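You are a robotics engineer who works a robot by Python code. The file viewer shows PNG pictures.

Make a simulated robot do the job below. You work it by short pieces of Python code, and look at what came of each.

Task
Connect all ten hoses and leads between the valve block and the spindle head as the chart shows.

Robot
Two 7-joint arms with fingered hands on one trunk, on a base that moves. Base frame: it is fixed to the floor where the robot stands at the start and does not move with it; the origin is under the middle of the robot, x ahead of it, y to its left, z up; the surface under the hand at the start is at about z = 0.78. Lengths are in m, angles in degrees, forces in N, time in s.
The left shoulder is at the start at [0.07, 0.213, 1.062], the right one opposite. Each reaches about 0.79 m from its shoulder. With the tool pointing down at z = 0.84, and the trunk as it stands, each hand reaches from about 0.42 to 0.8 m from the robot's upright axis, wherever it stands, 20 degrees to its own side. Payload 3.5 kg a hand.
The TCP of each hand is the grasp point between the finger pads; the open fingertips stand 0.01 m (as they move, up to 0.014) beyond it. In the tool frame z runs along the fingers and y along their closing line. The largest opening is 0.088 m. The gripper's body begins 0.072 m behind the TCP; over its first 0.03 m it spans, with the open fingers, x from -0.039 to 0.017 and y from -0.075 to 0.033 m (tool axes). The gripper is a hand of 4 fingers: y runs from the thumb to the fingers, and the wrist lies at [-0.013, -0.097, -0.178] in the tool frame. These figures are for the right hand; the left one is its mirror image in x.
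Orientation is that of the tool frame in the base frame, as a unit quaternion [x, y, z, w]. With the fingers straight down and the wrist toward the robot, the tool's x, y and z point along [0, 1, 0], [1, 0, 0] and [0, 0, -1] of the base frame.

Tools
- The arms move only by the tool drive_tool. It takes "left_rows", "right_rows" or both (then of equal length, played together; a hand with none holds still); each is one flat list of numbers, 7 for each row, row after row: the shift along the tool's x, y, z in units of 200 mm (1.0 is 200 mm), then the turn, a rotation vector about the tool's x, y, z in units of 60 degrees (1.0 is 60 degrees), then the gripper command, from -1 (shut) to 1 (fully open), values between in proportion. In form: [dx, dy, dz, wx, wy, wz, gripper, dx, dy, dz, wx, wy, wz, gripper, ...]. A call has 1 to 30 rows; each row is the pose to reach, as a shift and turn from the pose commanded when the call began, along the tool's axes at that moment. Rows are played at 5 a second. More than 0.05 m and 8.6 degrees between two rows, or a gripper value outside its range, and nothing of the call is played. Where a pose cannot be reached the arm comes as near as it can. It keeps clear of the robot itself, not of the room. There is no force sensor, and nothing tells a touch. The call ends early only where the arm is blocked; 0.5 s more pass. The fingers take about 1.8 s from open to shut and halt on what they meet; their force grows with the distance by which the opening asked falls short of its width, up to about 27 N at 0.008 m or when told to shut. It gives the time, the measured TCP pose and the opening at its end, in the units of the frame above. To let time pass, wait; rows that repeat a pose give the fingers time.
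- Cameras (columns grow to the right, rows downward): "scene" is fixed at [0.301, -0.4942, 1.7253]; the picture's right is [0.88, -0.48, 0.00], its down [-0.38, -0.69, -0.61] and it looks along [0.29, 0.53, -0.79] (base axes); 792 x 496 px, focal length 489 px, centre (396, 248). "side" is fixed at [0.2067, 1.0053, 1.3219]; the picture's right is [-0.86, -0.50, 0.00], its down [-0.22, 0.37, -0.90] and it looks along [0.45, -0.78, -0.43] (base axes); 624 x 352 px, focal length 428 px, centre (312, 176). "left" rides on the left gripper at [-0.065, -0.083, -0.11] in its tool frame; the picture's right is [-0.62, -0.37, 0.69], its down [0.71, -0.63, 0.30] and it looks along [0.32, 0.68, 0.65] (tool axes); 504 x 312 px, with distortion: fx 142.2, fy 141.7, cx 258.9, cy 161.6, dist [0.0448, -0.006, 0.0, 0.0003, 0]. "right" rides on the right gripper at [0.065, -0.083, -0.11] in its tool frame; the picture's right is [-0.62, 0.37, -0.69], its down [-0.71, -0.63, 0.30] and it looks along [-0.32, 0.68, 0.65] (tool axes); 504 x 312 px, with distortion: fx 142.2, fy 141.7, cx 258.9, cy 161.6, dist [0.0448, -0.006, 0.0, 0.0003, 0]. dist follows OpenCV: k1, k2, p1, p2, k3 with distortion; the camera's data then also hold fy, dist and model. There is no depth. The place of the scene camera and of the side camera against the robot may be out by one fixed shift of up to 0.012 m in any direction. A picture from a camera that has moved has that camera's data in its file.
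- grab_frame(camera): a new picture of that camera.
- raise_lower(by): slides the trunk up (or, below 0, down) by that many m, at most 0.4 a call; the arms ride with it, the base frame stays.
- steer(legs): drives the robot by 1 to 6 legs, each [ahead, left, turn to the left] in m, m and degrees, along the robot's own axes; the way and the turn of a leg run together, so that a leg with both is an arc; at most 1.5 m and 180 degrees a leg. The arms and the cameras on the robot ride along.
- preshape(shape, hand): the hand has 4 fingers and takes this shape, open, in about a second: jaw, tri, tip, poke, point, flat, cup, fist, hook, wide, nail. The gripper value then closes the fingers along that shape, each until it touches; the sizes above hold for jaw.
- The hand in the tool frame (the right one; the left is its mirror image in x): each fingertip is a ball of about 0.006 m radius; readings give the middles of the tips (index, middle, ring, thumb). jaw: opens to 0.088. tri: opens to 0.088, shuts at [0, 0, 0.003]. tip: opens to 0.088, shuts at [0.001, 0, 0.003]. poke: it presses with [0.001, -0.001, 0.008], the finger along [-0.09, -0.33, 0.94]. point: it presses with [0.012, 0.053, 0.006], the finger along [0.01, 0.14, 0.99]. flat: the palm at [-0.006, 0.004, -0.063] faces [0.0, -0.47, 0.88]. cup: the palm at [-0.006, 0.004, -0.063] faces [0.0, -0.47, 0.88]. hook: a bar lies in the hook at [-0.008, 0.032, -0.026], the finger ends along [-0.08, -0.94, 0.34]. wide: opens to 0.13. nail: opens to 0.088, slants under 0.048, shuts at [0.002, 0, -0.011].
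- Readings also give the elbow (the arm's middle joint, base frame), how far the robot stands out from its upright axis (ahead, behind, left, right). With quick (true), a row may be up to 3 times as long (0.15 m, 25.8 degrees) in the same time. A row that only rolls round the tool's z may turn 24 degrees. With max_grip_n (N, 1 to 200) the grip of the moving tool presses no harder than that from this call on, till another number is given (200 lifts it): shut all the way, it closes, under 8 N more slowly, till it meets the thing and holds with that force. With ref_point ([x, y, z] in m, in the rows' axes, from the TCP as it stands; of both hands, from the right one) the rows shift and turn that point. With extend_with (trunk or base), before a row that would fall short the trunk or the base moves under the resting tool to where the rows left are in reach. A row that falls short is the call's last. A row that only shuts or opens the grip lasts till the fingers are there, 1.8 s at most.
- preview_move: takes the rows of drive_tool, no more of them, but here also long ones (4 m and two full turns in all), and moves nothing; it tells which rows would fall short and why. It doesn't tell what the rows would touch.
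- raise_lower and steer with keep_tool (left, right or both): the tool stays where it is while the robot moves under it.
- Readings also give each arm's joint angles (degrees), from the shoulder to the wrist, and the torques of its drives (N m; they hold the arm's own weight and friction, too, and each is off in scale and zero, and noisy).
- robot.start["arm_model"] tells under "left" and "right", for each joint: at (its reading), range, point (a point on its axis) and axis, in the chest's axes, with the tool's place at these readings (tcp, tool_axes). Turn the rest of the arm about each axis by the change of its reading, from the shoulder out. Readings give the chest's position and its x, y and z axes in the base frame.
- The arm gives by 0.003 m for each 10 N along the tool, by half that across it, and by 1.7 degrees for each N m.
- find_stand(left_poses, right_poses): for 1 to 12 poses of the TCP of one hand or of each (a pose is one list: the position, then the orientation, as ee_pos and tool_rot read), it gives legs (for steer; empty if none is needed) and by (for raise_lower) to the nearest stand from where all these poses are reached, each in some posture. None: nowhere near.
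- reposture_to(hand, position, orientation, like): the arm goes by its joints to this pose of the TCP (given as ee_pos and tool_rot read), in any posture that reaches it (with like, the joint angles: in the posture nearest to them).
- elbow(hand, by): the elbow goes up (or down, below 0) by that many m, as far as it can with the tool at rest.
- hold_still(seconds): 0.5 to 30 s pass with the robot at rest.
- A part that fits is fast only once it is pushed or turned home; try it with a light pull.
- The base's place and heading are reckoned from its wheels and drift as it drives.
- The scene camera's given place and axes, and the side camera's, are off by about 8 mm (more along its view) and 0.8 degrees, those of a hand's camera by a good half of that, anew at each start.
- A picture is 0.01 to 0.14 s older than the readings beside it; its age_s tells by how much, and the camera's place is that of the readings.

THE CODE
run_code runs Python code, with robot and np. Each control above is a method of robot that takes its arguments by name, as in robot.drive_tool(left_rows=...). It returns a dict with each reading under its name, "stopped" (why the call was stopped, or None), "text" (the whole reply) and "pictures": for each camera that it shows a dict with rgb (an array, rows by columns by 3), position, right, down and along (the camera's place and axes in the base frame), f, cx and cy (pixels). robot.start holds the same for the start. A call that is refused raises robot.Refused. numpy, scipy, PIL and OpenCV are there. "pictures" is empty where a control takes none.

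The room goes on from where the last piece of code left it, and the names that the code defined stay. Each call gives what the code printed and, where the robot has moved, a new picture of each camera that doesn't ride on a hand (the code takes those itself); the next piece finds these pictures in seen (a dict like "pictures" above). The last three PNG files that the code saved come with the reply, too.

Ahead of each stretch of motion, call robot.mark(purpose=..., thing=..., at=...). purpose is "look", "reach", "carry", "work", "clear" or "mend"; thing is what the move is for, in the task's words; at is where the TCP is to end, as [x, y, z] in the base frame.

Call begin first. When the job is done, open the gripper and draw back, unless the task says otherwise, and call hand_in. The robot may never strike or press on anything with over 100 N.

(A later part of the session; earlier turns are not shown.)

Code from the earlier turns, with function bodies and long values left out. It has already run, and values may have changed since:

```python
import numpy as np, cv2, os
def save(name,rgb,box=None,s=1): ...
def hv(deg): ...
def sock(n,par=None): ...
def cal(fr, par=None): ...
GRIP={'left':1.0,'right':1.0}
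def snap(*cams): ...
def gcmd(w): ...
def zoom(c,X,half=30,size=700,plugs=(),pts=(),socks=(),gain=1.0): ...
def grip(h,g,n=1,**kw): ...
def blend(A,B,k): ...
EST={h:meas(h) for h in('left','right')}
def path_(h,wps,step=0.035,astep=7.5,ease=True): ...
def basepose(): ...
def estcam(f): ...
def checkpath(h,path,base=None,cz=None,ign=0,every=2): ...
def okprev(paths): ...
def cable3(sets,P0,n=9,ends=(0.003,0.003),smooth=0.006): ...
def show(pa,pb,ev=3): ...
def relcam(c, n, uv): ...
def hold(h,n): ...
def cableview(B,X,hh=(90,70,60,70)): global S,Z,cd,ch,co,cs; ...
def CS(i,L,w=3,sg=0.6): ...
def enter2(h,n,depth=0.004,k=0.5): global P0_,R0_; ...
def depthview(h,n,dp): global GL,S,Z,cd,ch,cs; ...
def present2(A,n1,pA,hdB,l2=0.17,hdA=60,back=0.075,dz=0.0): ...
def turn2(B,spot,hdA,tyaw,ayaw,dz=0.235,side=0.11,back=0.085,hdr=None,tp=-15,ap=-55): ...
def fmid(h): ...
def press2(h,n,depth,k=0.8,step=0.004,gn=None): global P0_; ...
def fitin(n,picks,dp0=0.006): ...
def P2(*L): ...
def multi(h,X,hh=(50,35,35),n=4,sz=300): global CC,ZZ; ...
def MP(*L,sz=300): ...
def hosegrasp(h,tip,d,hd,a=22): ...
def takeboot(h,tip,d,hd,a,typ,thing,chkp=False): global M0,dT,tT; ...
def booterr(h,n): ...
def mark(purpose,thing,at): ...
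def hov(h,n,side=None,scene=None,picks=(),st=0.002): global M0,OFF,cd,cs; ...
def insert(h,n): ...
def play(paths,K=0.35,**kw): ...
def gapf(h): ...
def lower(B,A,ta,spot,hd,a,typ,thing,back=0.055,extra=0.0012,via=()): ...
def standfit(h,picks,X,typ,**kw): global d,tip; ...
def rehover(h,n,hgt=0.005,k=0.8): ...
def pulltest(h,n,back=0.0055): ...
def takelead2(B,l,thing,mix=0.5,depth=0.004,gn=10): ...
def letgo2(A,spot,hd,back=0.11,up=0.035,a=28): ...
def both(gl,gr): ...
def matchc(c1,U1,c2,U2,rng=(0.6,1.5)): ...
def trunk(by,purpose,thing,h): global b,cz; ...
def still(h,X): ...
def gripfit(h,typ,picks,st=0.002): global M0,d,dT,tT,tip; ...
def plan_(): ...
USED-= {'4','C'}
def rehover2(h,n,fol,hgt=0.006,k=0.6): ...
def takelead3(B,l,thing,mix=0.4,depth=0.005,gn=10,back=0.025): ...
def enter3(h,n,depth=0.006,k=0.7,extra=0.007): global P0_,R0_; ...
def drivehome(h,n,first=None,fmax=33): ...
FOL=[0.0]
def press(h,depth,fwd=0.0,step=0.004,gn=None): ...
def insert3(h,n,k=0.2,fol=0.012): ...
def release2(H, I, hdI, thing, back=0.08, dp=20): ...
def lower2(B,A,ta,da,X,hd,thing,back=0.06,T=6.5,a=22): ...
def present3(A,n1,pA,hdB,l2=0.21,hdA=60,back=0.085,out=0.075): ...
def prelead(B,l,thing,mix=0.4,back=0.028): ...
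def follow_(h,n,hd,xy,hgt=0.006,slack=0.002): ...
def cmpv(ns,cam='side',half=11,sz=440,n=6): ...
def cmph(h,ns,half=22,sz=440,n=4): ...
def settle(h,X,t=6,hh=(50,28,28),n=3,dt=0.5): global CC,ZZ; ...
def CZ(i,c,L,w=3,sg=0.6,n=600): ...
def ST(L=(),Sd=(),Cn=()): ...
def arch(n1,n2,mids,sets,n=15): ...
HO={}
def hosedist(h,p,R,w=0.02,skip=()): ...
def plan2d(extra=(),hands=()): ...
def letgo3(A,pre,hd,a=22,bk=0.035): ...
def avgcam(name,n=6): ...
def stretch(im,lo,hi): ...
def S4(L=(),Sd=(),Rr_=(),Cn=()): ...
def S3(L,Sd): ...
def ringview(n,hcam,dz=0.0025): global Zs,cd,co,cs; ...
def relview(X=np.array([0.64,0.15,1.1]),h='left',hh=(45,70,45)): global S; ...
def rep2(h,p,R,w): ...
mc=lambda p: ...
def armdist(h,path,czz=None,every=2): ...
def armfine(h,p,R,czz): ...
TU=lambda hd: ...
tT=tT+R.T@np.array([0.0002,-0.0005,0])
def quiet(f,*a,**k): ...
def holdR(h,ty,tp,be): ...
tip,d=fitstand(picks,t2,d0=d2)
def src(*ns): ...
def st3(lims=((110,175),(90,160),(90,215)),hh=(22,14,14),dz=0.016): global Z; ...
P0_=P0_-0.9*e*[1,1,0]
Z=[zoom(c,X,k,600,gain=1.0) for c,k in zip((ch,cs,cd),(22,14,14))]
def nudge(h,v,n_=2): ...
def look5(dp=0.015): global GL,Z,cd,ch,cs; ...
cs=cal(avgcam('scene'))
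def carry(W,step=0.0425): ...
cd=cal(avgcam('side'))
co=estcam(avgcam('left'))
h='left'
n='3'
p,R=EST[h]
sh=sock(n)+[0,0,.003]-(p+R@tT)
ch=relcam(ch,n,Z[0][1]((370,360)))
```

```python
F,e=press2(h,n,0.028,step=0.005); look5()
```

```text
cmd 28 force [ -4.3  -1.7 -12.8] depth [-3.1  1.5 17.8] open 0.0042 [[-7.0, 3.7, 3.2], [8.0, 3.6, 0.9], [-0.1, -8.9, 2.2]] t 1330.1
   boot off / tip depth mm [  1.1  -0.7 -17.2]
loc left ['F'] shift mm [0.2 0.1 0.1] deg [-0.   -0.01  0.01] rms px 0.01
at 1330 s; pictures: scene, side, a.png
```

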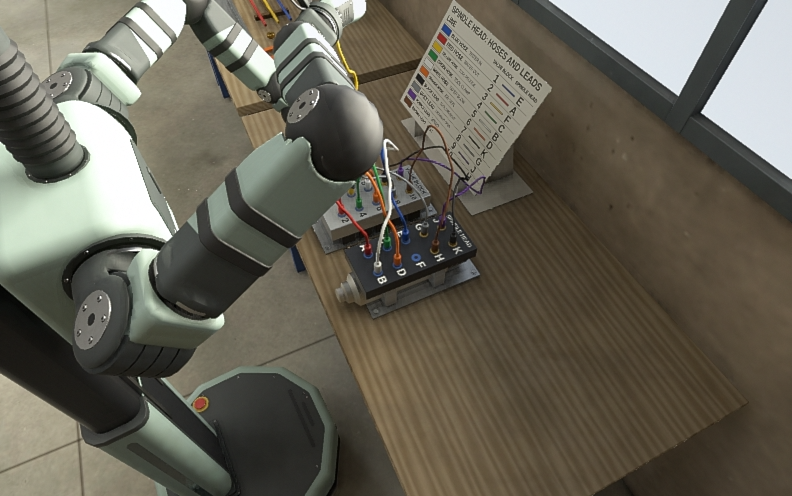

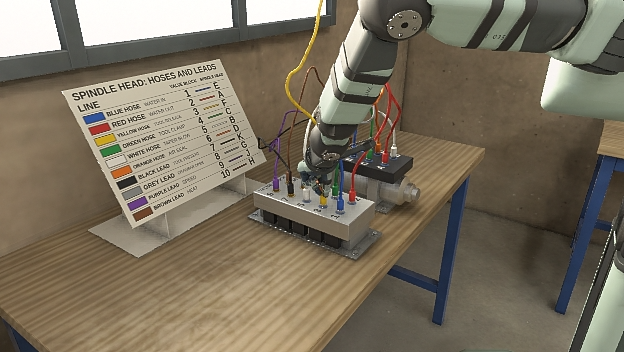

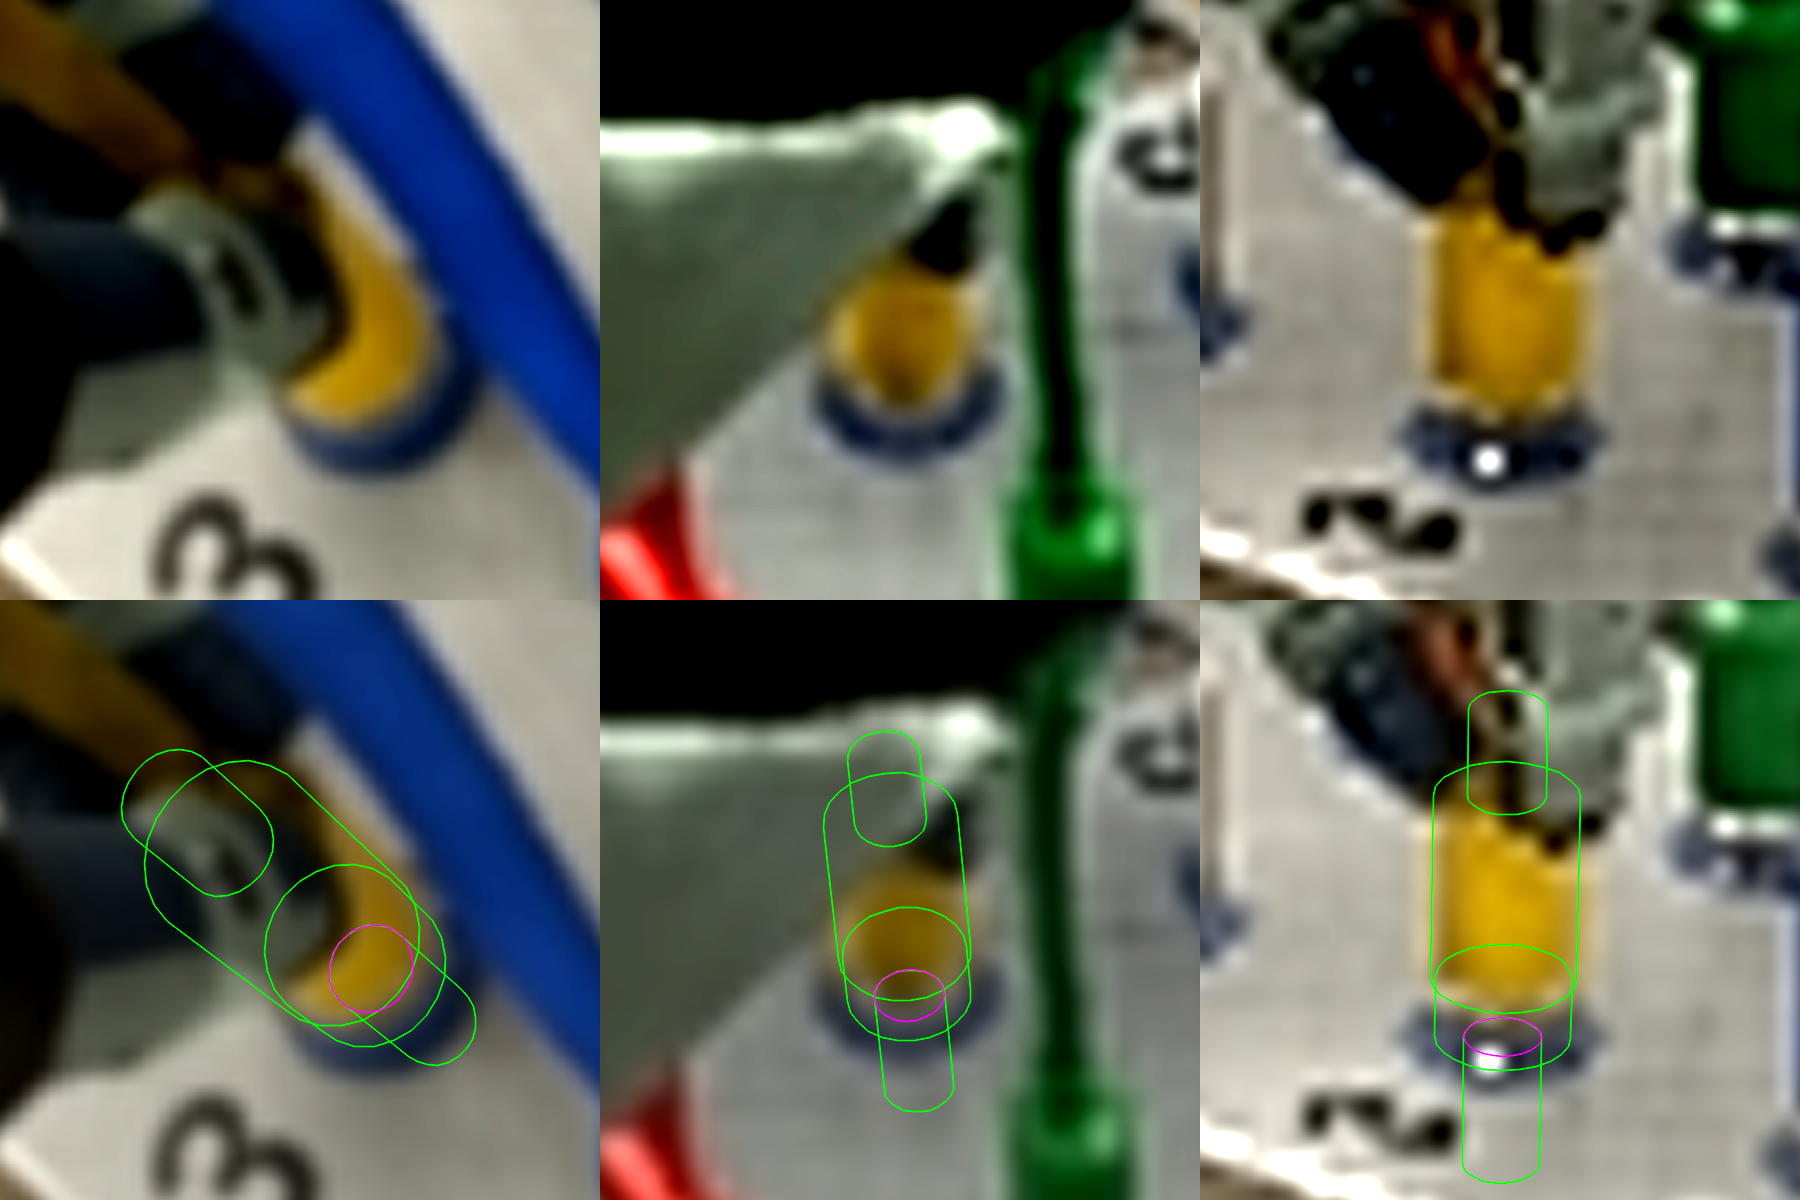

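```python
F,e=press2(h,n,0.034,step=0.006)
if e[2]>-0.0195 or -F[2]>17:
    P0_=P0_+np.array([0.003,-0.001,0]); pulltest(h,n,back=0.0085)
look5()
```

```text
cmd 34 force [ -6.3  -0.5 -16.6] depth [-4.6  2.1 19.5] open 0.0043 [[-7.1, 3.5, 2.3], [8.4, 3.2, 0.1], [0.3, -10.1, 1.7]] t 1331.0
   boot off / tip depth mm [  1.3   0.1 -18.4]
cmd 10 force [-2.5  0.1  5.5] depth [ 1.4  0.4 11.7] open 0.0008 [[-8.0, 4.0, 3.1], [7.6, 5.5, 3.8], [-0.2, -8.0, 2.2]] t 1332.3
[ -0.6633  -0.9221 -11.5771]
loc left ['F'] shift mm [ 0.6  0.6 -0.7] deg [0.04 0.   0.03] rms px 0.03
at 1332 s; pictures: scene, side, a.png
```

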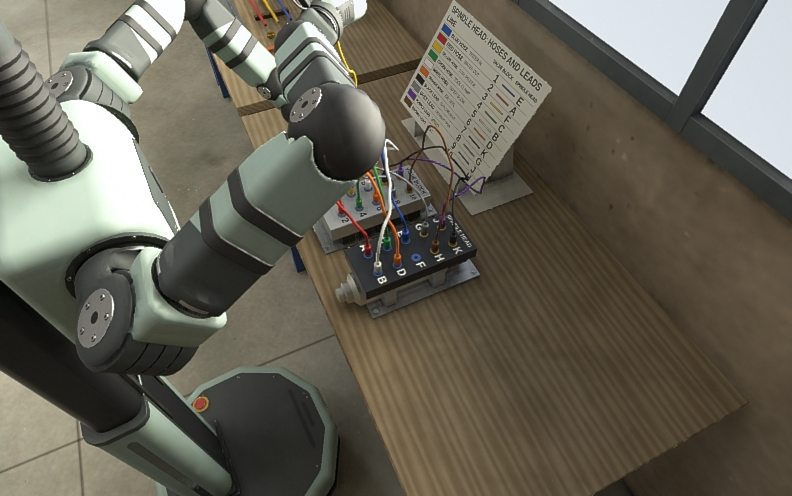

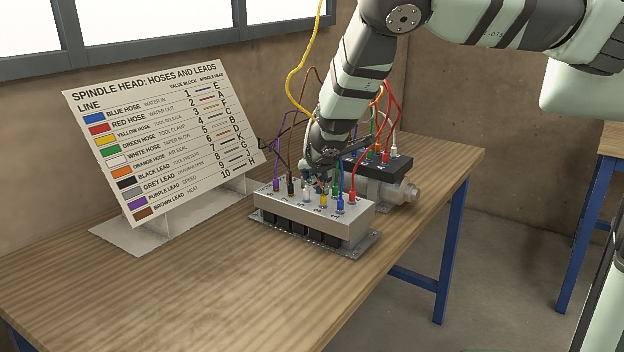

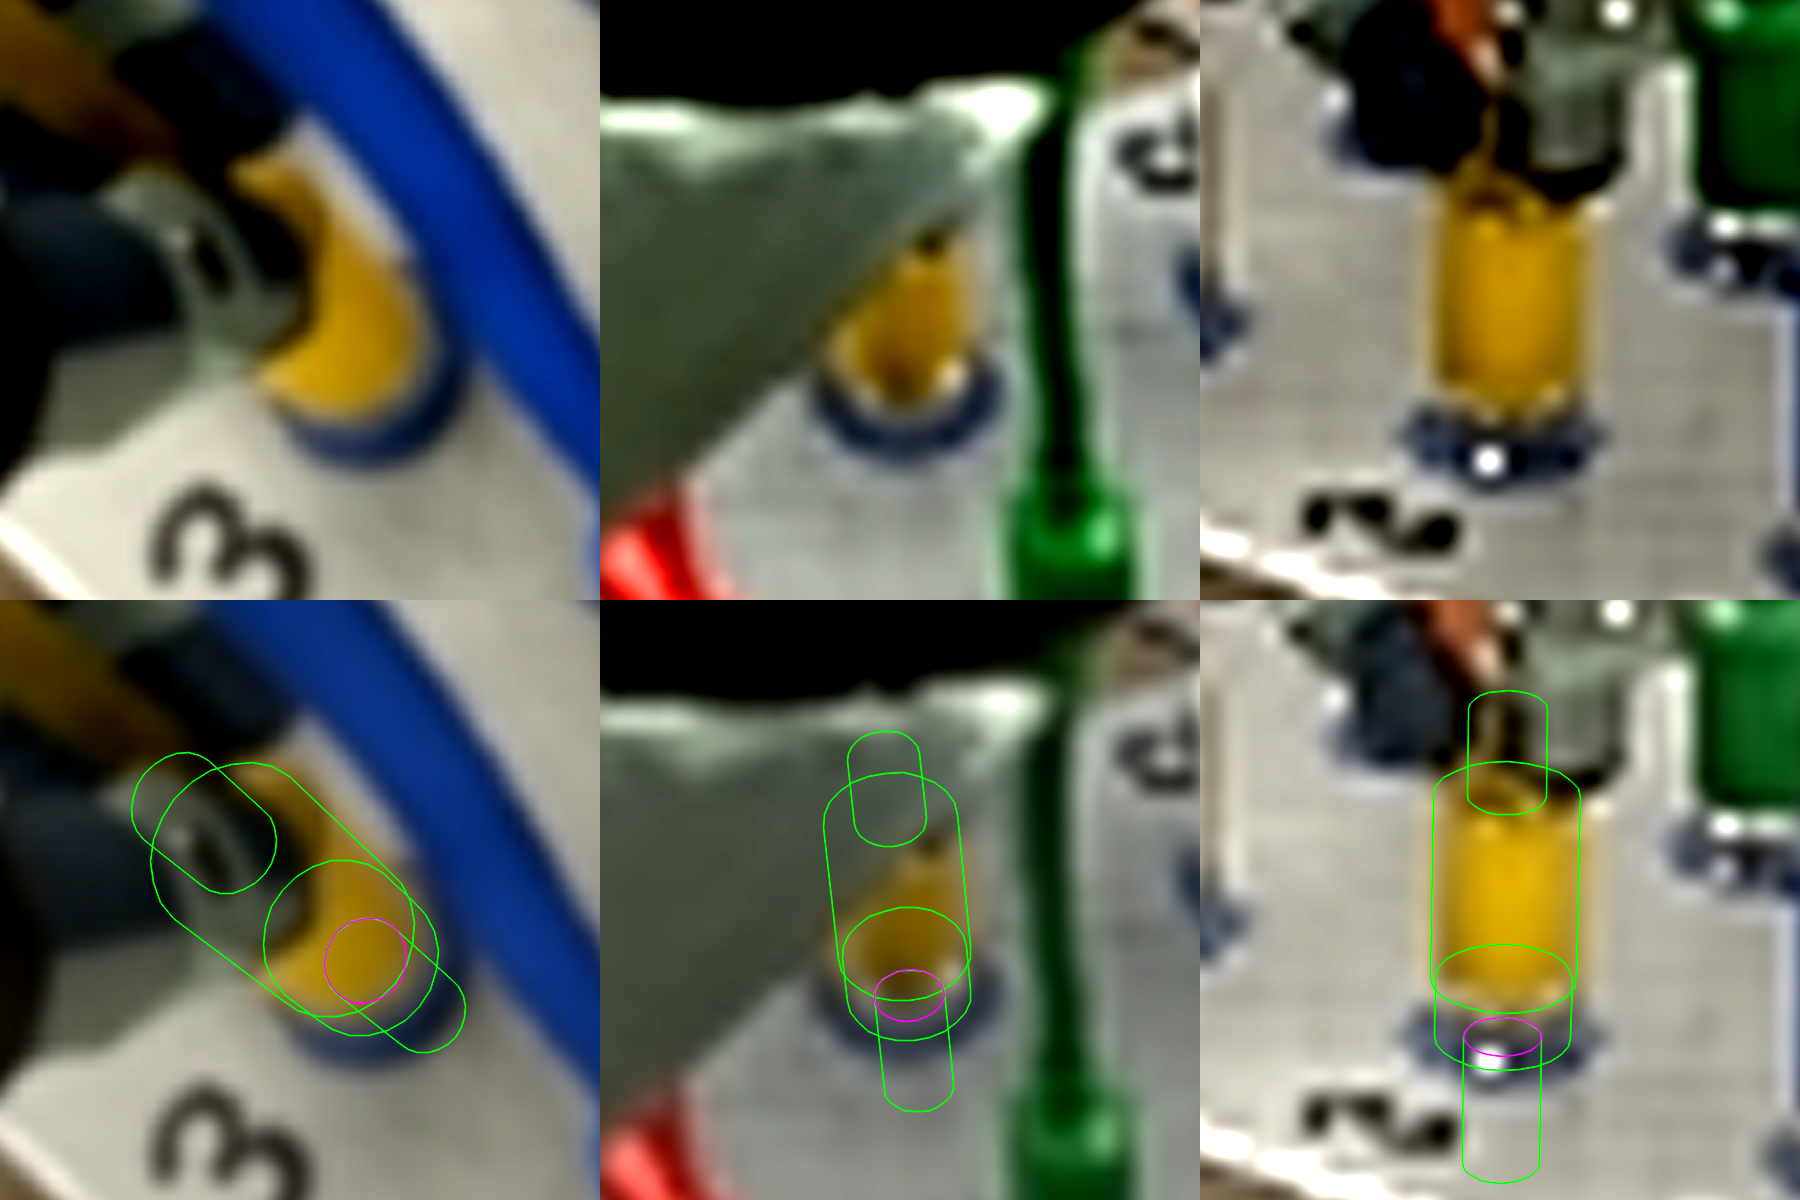

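```python
USED.add('3')
import linecache,re
ks=[k for k in linecache.cache if not k.startswith('/')]
print(len(ks),ks[:3],ks[-3:])
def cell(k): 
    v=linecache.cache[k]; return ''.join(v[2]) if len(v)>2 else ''
hits=[k for k in ks if 'present3' in cell(k) or 'turn2(' in cell(k)]
print(hits[-14:])
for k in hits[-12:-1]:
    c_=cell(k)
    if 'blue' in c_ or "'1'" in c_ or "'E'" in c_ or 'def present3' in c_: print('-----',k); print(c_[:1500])
```

```text
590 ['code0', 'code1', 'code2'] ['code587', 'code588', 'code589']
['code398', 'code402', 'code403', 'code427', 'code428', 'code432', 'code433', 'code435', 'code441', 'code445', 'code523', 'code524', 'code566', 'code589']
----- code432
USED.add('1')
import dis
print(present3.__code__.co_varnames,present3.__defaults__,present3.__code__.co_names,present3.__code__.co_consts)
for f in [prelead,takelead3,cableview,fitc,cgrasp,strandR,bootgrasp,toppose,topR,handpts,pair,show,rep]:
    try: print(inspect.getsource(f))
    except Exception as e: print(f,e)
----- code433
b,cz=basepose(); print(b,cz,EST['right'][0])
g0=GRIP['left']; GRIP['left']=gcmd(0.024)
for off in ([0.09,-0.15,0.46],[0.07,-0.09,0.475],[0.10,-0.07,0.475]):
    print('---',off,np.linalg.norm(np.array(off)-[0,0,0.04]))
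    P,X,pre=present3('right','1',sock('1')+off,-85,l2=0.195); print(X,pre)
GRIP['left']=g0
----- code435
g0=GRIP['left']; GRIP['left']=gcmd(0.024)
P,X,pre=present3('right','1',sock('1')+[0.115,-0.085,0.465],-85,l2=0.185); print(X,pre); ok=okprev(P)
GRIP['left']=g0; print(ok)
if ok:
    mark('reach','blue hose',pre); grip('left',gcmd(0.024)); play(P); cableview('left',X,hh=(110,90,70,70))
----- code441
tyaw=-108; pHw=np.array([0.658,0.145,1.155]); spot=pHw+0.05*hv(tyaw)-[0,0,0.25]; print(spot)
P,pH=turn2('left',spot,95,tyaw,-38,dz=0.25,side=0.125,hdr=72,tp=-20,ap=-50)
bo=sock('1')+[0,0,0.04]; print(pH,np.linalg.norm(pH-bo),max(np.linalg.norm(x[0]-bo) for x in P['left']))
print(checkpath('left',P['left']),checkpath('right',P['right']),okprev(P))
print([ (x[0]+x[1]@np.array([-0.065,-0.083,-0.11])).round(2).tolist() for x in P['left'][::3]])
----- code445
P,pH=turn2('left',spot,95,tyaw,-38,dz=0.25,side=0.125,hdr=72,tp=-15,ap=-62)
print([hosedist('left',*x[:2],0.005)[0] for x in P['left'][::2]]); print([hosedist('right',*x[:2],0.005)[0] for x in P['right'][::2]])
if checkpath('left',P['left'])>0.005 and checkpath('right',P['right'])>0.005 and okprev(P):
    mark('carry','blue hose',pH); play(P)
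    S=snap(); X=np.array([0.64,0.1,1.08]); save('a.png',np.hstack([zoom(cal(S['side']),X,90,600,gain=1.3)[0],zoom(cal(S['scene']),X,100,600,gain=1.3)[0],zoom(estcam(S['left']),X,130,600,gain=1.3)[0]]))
at 1332 s; pictures: none, as the robot has not moved
```

```python
b,cz=basepose(); g0=GRIP['left']; GRIP['left']=gcmd(0.022)
for off in ([0.085,-0.075,0.47],):
    print('---',off,np.linalg.norm(np.array(off)-[0,0,0.04]))
    P,X,pre=present3('right','3',sock('3')+off,-85,l2=0.185); print(X,pre,okprev(P))
GRIP['left']=g0
for i,(x,y) in enumerate(zip(P['left'],P['right'])):
    if i%2==0 or i<8: print(i,x[0].round(3),y[0].round(3),'chord %.3f'%np.linalg.norm(y[0]-sock('3')-[0,0,0.04]),round((x[2]+1)*0.044,3),hosedist('left',x[0],x[1],0.022)[:2],rep2('left',x[0],x[1],0.022)[:1])
print(len(P['left']),len(P['right']))
S=snap(); Xv=np.array([0.64,0.3,1.05]); save('a.png',np.hstack([zoom(cal(S['side']),Xv,80,600,gain=1.3)[0],zoom(estcam(S['left']),EST['left'][0]+[0,0,0.05],150,600,gain=1.3)[0],zoom(cal(S['scene']),Xv,80,600,gain=1.3)[0]]))
```

```text
--- [0.085, -0.075, 0.47] 0.4446909038871832
left rows 18 min margin 8 ikerr 0.000 closest 0.004 ('idx2', '5', 0)
right rows 11 min margin 30 ikerr 0.000 closest 0.233 ('ringA', 'chart', 10)
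0 [0.605 0.291 0.907] [0.619 0.288 1.356] d 0.449 L m42 e0.000 R m29 e0.000 gap 0.227 fa1/th1
5 [0.6   0.353 0.994] [0.644 0.259 1.349] d 0.370 L m38 e0.000 R m33 e0.000 gap 0.253 cam/th1
10 [0.606 0.345 1.138] [0.691 0.204 1.33 ] d 0.253 L m26 e0.000 R m31 e0.000 gap 0.204 idx2/th
15 [0.613 0.31  1.177] [0.691 0.204 1.33 ] d 0.202 L m11 e0.000 R m31 e0.000 gap 0.167 idx/th1
17 [0.615 0.296 1.179] [0.691 0.204 1.33 ] d 0.193 L m7 e0.000 R m31 e0.000 gap 0.160 idx/th1
[[0.5, 0.3, 1.04], [0.5, 0.35, 1.05], [0.5, 0.37, 1.09], [0.49, 0.37, 1.15], [0.49, 0.38, 1.2], [0.49, 0.38, 1.25], [0.49, 0.37, 1.27], [0.49, 0.35, 1.28], [0.48, 0.33, 1.28]]
[0.6636 0.2284 1.1491] [0.6146 0.2955 1.1788] True
0 [0.605 0.291 0.907] [0.619 0.288 1.356] chord 0.456 0.022 [(0.003, 'white', 'idx2'), (0.021, 'blue', 'th1')] [(0.002, 'idx', '3')]
1 [0.603 0.313 0.912] [0.619 0.288 1.356] chord 0.456 0.022 [(0.013, 'white', 'idx2'), (0.037, 'blue', 'th')] [(0.013, 'idx', '3')]
2 [0.6   0.341 0.922] [0.619 0.288 1.356] chord 0.456 0.022 [(0.04, 'white', 'idx2'), (0.059, 'blue', 'idx')] [(0.041, 'idx', '3')]
3 [0.599 0.354 0.941] [0.624 0.283 1.355] chord 0.455 0.022 [(0.055, 'white', 'idx1'), (0.071, 'blue', 'idx')] [(0.062, 'idx', '3')]
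4 [0.6   0.353 0.965] [0.632 0.273 1.353] chord 0.453 0.022 [(0.064, 'white', 'idx1'), (0.075, 'blue', 'idx')] [(0.079, 'idx', '3')]
5 [0.6   0.353 0.994] [0.644 0.259 1.349] chord 0.451 0.022 [(0.076, 'white', 'idx'), (0.078, 'blue', 'idx')] [(0.103, 'idx', '3')]
6 [0.601 0.352 1.024] [0.659 0.241 1.345] chord 0.449 0.022 [(0.082, 'blue', 'idx'), (0.089, 'white', 'idx')] [(0.129, 'th', '1')]
7 [0.602 0.351 1.053] [0.673 0.225 1.339] chord 0.447 0.022 [(0.09, 'blue', 'th'), (0.106, 'white', 'idx')] [(0.153, 'th', '1')]
8 [0.603 0.349 1.082] [0.682 0.214 1.335] chord 0.446 0.022 [(0.096, 'blue', 'idx'), (0.111, 'green', 'idx')] [(0.179, 'th', '1')]
10 [0.606 0.345 1.138] [0.691 0.204 1.33 ] chord 0.445 0.022 [(0.107, 'blue', 'th'), (0.117, 'green', 'idx')] [(0.23, 'th', '3')]
18 11
at 1332 s; pictures: scene, side, a.png
```

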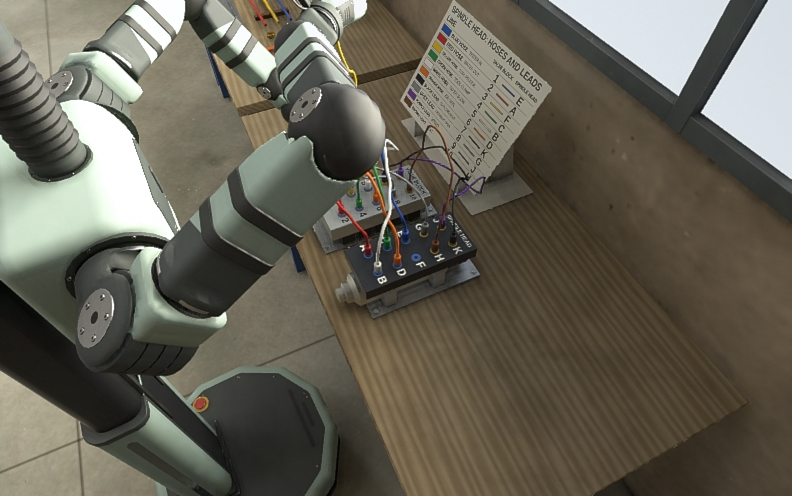

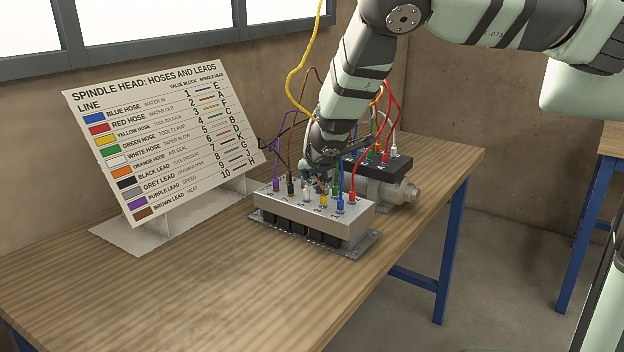

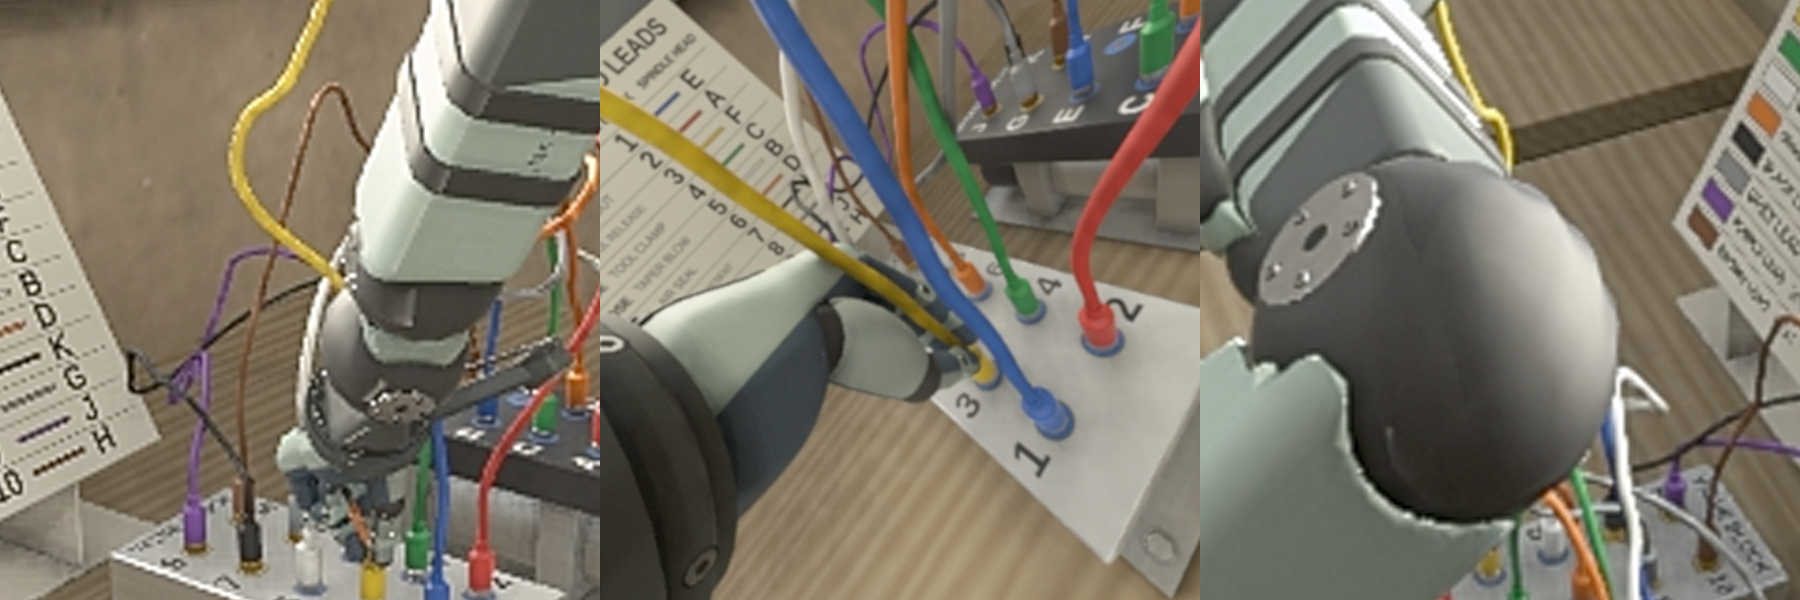

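```python
g0=GRIP['left']; GRIP['left']=gcmd(0.022)
p,R=EST['left']; Rpre=P['left'][-1][1]; pre2=pre+[0.012,0.03,0.0]
pl_=path_('left',[(p-0.028*hv(-110)+[0,0,0.004],R,None),(np.array([0.615,0.358,0.945]),blend((p,R),(p,Rpre),0.08)[1],None),(np.array([0.615,0.368,1.05]),blend((p,R),(p,Rpre),0.5)[1],gcmd(0.034)),(pre2,Rpre,gcmd(0.042))],step=0.024,astep=7)
pr_=hold('right',2)+P['right'][2:]
P2={'left':pl_,'right':pr_}; show(pl_,pr_,4); print([ (hosedist('left',x[0],x[1],0.022)[0],rep2('left',x[0],x[1],0.022)[0]) for x in pl_[:5]])
c_=checkpath('left',pl_[2:],ign=3); ok=okprev(P2); GRIP['left']=g0; print(ok,c_)
if ok and c_>0.003:
    mark('reach','yellow hose',pre2); grip('left',gcmd(0.022)); play(P2); X=np.array([0.69,0.26,1.17]); cableview('left',X,hh=(130,110,90,90))
```

```text
0 [0.61  0.288 0.905] [0.619 0.288 1.356] d 0.450 L m43 e0.000 R m29 e0.000 gap 0.224 fa1/th
4 [0.615 0.359 0.949] [0.632 0.273 1.353] d 0.413 L m46 e0.000 R m32 e0.000 gap 0.264 j5/th
8 [0.615 0.368 1.03 ] [0.682 0.214 1.335] d 0.348 L m37 e0.000 R m33 e0.000 gap 0.267 cam/th1
12 [0.618 0.356 1.112] [0.691 0.204 1.33 ] d 0.276 L m24 e0.000 R m31 e0.000 gap 0.236 cam/th1
16 [0.627 0.326 1.179] [0.691 0.204 1.33 ] d 0.205 L m12 e0.000 R m31 e0.000 gap 0.172 th/th1
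[((-0.0, 'white', 'idx2'), (0.006, 'idx', '3')), ((0.0, 'white', 'idx2'), (0.014, 'idx', '3')), ((0.024, 'white', 'idx1'), (0.033, 'idx', '3')), ((0.045, 'white', 'idx1'), (0.055, 'idx', '3')), ((0.061, 'white', 'idx1'), (0.075, 'idx', '3'))]
left rows 15 min margin 13 ikerr 0.000 closest 0.022 ('idx1', '5', 0)
True 0.022108652254900638
left open 0.022 tips [[-0.0069, 0.0162, 0.0034], [0.0, -0.0176, 0.0024]] t 1333.5
left at [0.6266 0.3253 1.1796] err mm [ 0.  -0.3  0.8] deg [-0.1 -0.2 -0.2] open 0.0406 q [147  92  25 132   4  25  -8] t 1337.8
right at [0.6914 0.2043 1.3309] err mm [0.4 0.1 0.5] deg [-0.   0.1 -0.1] open 0.0 q [122  10  75 100  36  52  55] t 1337.8
at 1338 s; pictures: scene, side, a.png
```

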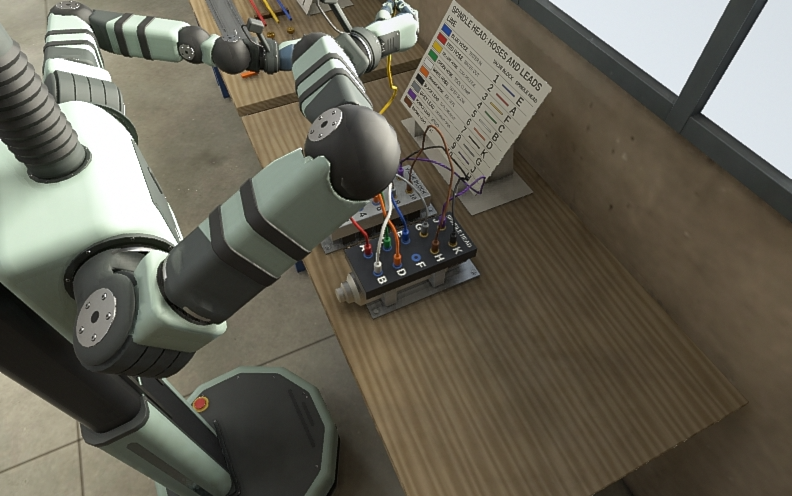

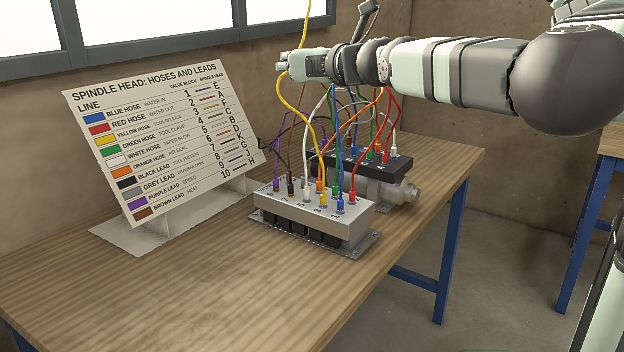

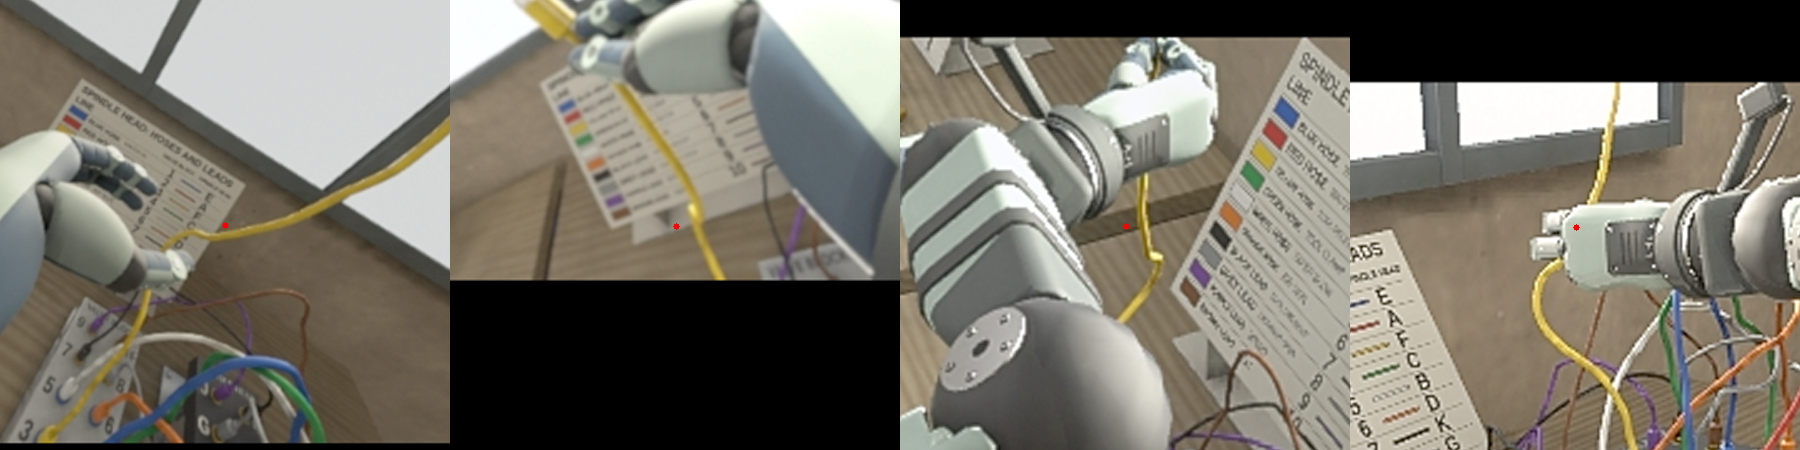

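```python
sets=[CS(0,[(445,128),(420,152),(385,175),(340,197),(300,214),(260,228),(220,237),(190,235),(170,246),(145,305),(133,340),(105,370),(70,412)],w=0),
CS(1,[(625,92),(650,125),(675,160),(693,195),(700,225),(712,255),(720,275)],w=0,sg=1.0),
CS(2,[(1144,180),(1143,205),(1146,240),(1157,262),(1148,288),(1125,317)],w=0),
CS(3,[(1617,90),(1613,130),(1607,165),(1598,198),(1555,268),(1540,290),(1539,315),(1553,342),(1585,368),(1615,400),(1630,440)],w=0)]
C,sl,at=cable3(sets,[sock('3')+[0,0,0.04],np.array([0.62,0.28,1.0]),np.array([0.71,0.29,1.12]),EST['right'][0]-[0,0,0.02]],n=17,ends=(0.002,0.005),smooth=0.008); p,R=EST['left']; print(sl[-1]); print(C[::20].round(3).tolist())
for l in (-0.13,-0.145,-0.16,-0.175,-0.19): X_,t_,e_=at(l); print(l,X_.round(4),t_.round(2),'tool',(R.T@(X_-p)*1000).round(1),(R.T@t_).round(2),'sd',(R.T@e_*1000).round(1))
save('a.png',np.hstack([zoom(c,X,k,450,gain=1.4,pts=C[::8])[0] for c,k in zip((ch,co,cs,cd),(130,110,90,90))]))
S_map=S
save('b.png',np.hstack([zoom(ch,np.array([0.62,0.17,1.02]),110,900,gain=1.3)[0],zoom(cd,np.array([0.62,0.17,1.02]),75,900,gain=1.3)[0]]))
```

```text
cable res [ 0.3 -0.4  0.4  0.8  1.4  1.  -0.3  0.1 -0.5 -0.1 -0.3  0.4 -0.   0.5 -0.4  0.2  0.2 -0.6 -0.7 -0.2 -0.8 -1.1 -0.1  0.1  0.7  0.6 -0.5 -1.6 -2.6 -1.8 -0.1  0.4  0.7
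  0.4 -0.   0.1 -0.4]
0.4716710376384896
[[0.606, 0.279, 0.901], [0.611, 0.279, 0.933], [0.619, 0.278, 0.966], [0.629, 0.275, 0.996], [0.644, 0.267, 1.024], [0.664, 0.267, 1.047], [0.688, 0.274, 1.065], [0.711, 0.276, 1.085], [0.722, 0.269, 1.111], [0.713, 0.255, 1.136], [0.7, 0.244, 1.161], [0.689, 0.234, 1.188], [0.686, 0.224, 1.217], [0.681, 0.217, 1.248], [0.681, 0.213, 1.28]]
-0.13 [0.6897 0.2351 1.1852] [-0.32 -0.37  0.87] tool [-28.7  -3.5 106.5] [-0.86 -0.51 -0.07] sd [ 0.3 -0.3 -1.6]
-0.145 [0.6953 0.2407 1.1718] [-0.37 -0.32  0.87] tool [-15.7   4.9 108.1] [-0.84 -0.53 -0.14] sd [-0.2  0.9 -1.8]
-0.16 [0.7002 0.2447 1.1593] [-0.34 -0.26  0.9 ] tool [ -3.7  11.8 110.4] [-0.86 -0.47 -0.17] sd [ 0.   0.6 -1.7]
-0.175 [0.7059 0.2492 1.1458] [-0.43 -0.36  0.83] tool [  9.2  19.6 112.9] [-0.79 -0.6  -0.14] sd [ 0.6 -0.1 -2.6]
-0.19 [0.7134 0.2559 1.1345] [-0.51 -0.5   0.7 ] tool [ 20.   30.1 114.3] [-0.68 -0.74 -0.05] sd [ 0.1  0.  -2.1]
at 1338 s; pictures: a.png, b.png
```

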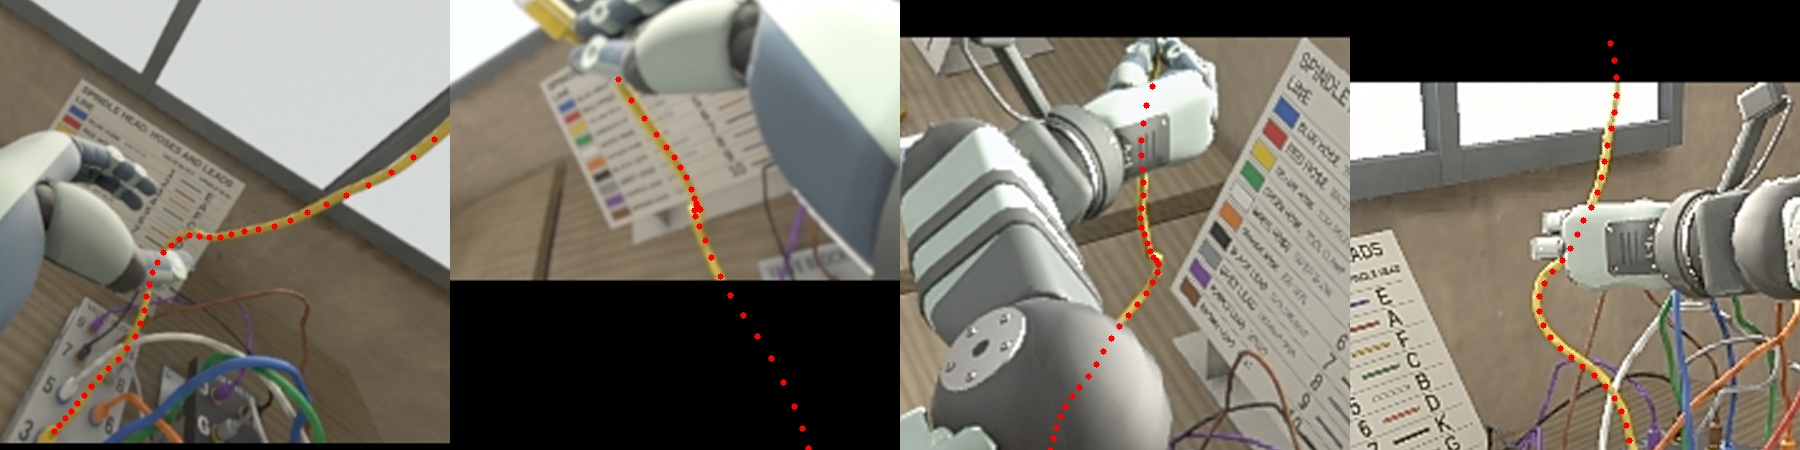

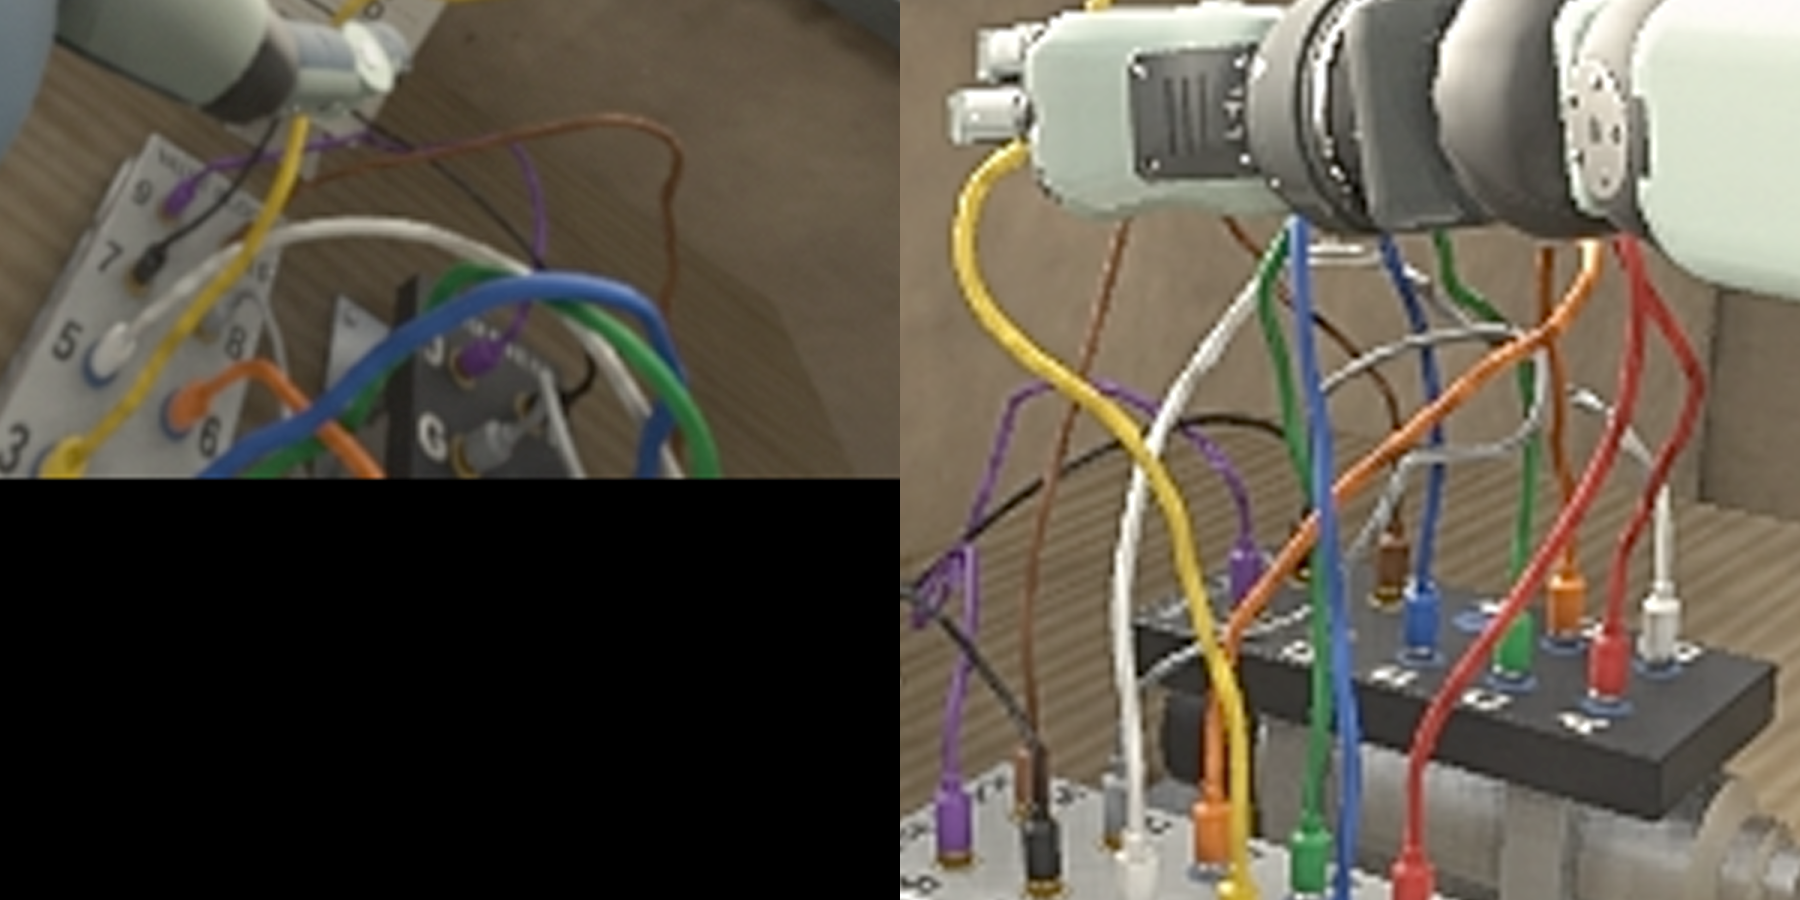

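```python
Xm=np.array([0.62,0.17,1.02]); mL=zoom(ch,Xm,110,900)[1]; mS=zoom(cd,Xm,75,900)[1]; mC=zoom(cs,np.array([0.63,0.14,1.0]),95,900)[1]; cL=ch; cS=cd
def refit(k,sets,n=15):
    C_,sl_,_=cable3(sets,HO[k][::12].tolist()+[HO[k][-1]],n=n,ends=(0.002,0.002),smooth=0.012); print(k,'len %.3f'%sl_[-1],C_[::25].round(3).tolist()); return C_
NW={}
NW['white']=refit('white',ST([(130,325),(180,285),(250,245),(320,228),(390,225),(460,245),(520,275),(580,330),(640,410),(675,470)],[(1135,820),(1128,700),(1124,580),(1140,480),(1175,395),(1220,335),(1265,280),(1310,255),(1370,258),(1415,275),(1470,320),(1580,395),(1625,430),(1658,490),(1663,570)],[(411,775),(420,700),(445,630),(468,570),(468,470),(455,380),(447,290),(450,235),(480,250),(505,275),(470,265),(425,280),(400,315),(375,360)]),n=19)
NW['blue']=refit('blue',ST([(215,470),(280,435),(345,385),(410,335),(480,295),(550,285),(620,298),(660,335),(675,385),(650,450)],[(1345,880),(1347,740),(1330,600),(1320,440),(1305,320),(1297,225),(1388,240),(1415,300),(1432,400),(1433,500),(1424,580)],[(192,410),(205,335),(235,285),(268,250),(290,190),(320,145),(350,132),(390,160),(420,220),(436,310),(490,520),(520,580),(542,640)]))
NW['green']=refit('green',ST([(255,470),(320,430),(370,390),(440,295),(470,272),(510,280),(580,310),(640,360),(690,420),(708,470)],[(1312,810),(1318,680),(1318,560),(1300,450),(1275,350),(1265,290),(1285,235),(1440,235),(1455,280),(1500,320),(1527,380),(1525,490),(1520,600)],[(322,505),(317,450),(330,400),(350,340),(360,260),(375,200),(370,165),(348,150),(352,220),(370,300),(400,390),(425,470),(445,570),(455,680)]))
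NW['orange']=refit('orange',ST((),[(1213,780),(1215,700),(1235,620),(1300,540),(1370,470),(1450,400),(1540,345),(1590,280),(1592,245),(1547,255),(1548,330),(1560,450),(1567,560)],[(390,420),(355,355),(320,337),(260,330),(213,328),(270,352),(340,380),(385,415),(420,490),(445,570),(480,650),(503,720),(503,770)]))
pts=[p_ for k in NW for p_ in NW[k][::5]]
save('a.png',np.hstack([zoom(ch,Xm,110,900,gain=1.3,pts=pts)[0],zoom(cd,Xm,75,900,gain=1.3,pts=pts)[0]]))
```

```text
cable res [ 0.6  0.6  0.3 -0.3 -0.3 -0.3 -0.8 -1.8 -0.3  0.2 -0.2 -0.7 -0.2  0.4 -0.5  0.1  1.5  1.8  0.2 -0.3 -0.2 -0.1  0.1  0.2 -0.2  0.  -0.  -0.1  0.2 -0.   0.  -0.3  0.6
  0.2 -0.   0.9 -0.1 -0.  -0.2]
white len 0.495 [[0.65, 0.277, 0.901], [0.66, 0.27, 0.942], [0.67, 0.254, 0.981], [0.673, 0.235, 1.019], [0.672, 0.209, 1.05], [0.667, 0.175, 1.067], [0.642, 0.152, 1.087], [0.619, 0.124, 1.079], [0.61, 0.092, 1.056], [0.596, 0.061, 1.033], [0.569, 0.04, 1.009], [0.549, 0.026, 0.976]]
cable res [-0.1 -0.2  0.4 -0.1  0.3 -0.5 -0.  -0.4  0.4 -1.1  0.  -0.1  0.3 -0.3 -0.6  0.3  0.7  1.2 -0.1  0.2 -0.4  0.   0.1  0.2 -0.5  0.  -0.1  0.5  0.4  0.2  0.2 -0.1  0.2
  0.4]
blue len 0.514 [[0.562, 0.282, 0.901], [0.563, 0.279, 0.946], [0.573, 0.272, 0.99], [0.587, 0.255, 1.029], [0.601, 0.241, 1.067], [0.614, 0.229, 1.106], [0.625, 0.197, 1.129], [0.627, 0.159, 1.118], [0.621, 0.136, 1.084], [0.617, 0.116, 1.048], [0.621, 0.095, 1.012], [0.628, 0.076, 0.976]]
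cable res [ 0.7  0.4  0.2 -0.   0.5 -0.8  0.3 -0.2  0.1  0.1 -0.2 -0.5 -1.4 -0.1 -0.6 -0.   0.1 -0.1 -0.5  0.2  0.2 -0.1  0.  -0.6  0.  -0.1 -0.3 -0.1 -0.  -0.6 -0.2  0.1 -0.2
 -0.1  0.2  0.   0.3]
green len 0.504 [[0.603, 0.229, 0.901], [0.604, 0.225, 0.947], [0.612, 0.216, 0.99], [0.621, 0.211, 1.033], [0.633, 0.214, 1.074], [0.627, 0.21, 1.113], [0.607, 0.182, 1.131], [0.598, 0.152, 1.107], [0.596, 0.127, 1.077], [0.592, 0.094, 1.053], [0.589, 0.073, 1.018], [0.591, 0.067, 0.977]]
cable res [-0.   0.1  0.3 -0.2 -0.   0.8 -0.3 -0.1  0.6  0.6  0.1 -0.4 -0.6 -0.4 -0.  -0.1  0.6 -0.5 -0.2 -0.1  0.5  0.4 -0.2 -0.2  0.1  0.1]
orange len 0.506 [[0.646, 0.226, 0.901], [0.642, 0.232, 0.945], [0.627, 0.229, 0.985], [0.602, 0.217, 1.018], [0.577, 0.2, 1.047], [0.546, 0.186, 1.073], [0.551, 0.15, 1.087], [0.566, 0.114, 1.095], [0.569, 0.074, 1.088], [0.576, 0.05, 1.056], [0.582, 0.042, 1.016], [0.591, 0.032, 0.975]]
at 1338 s; pictures: a.png
```

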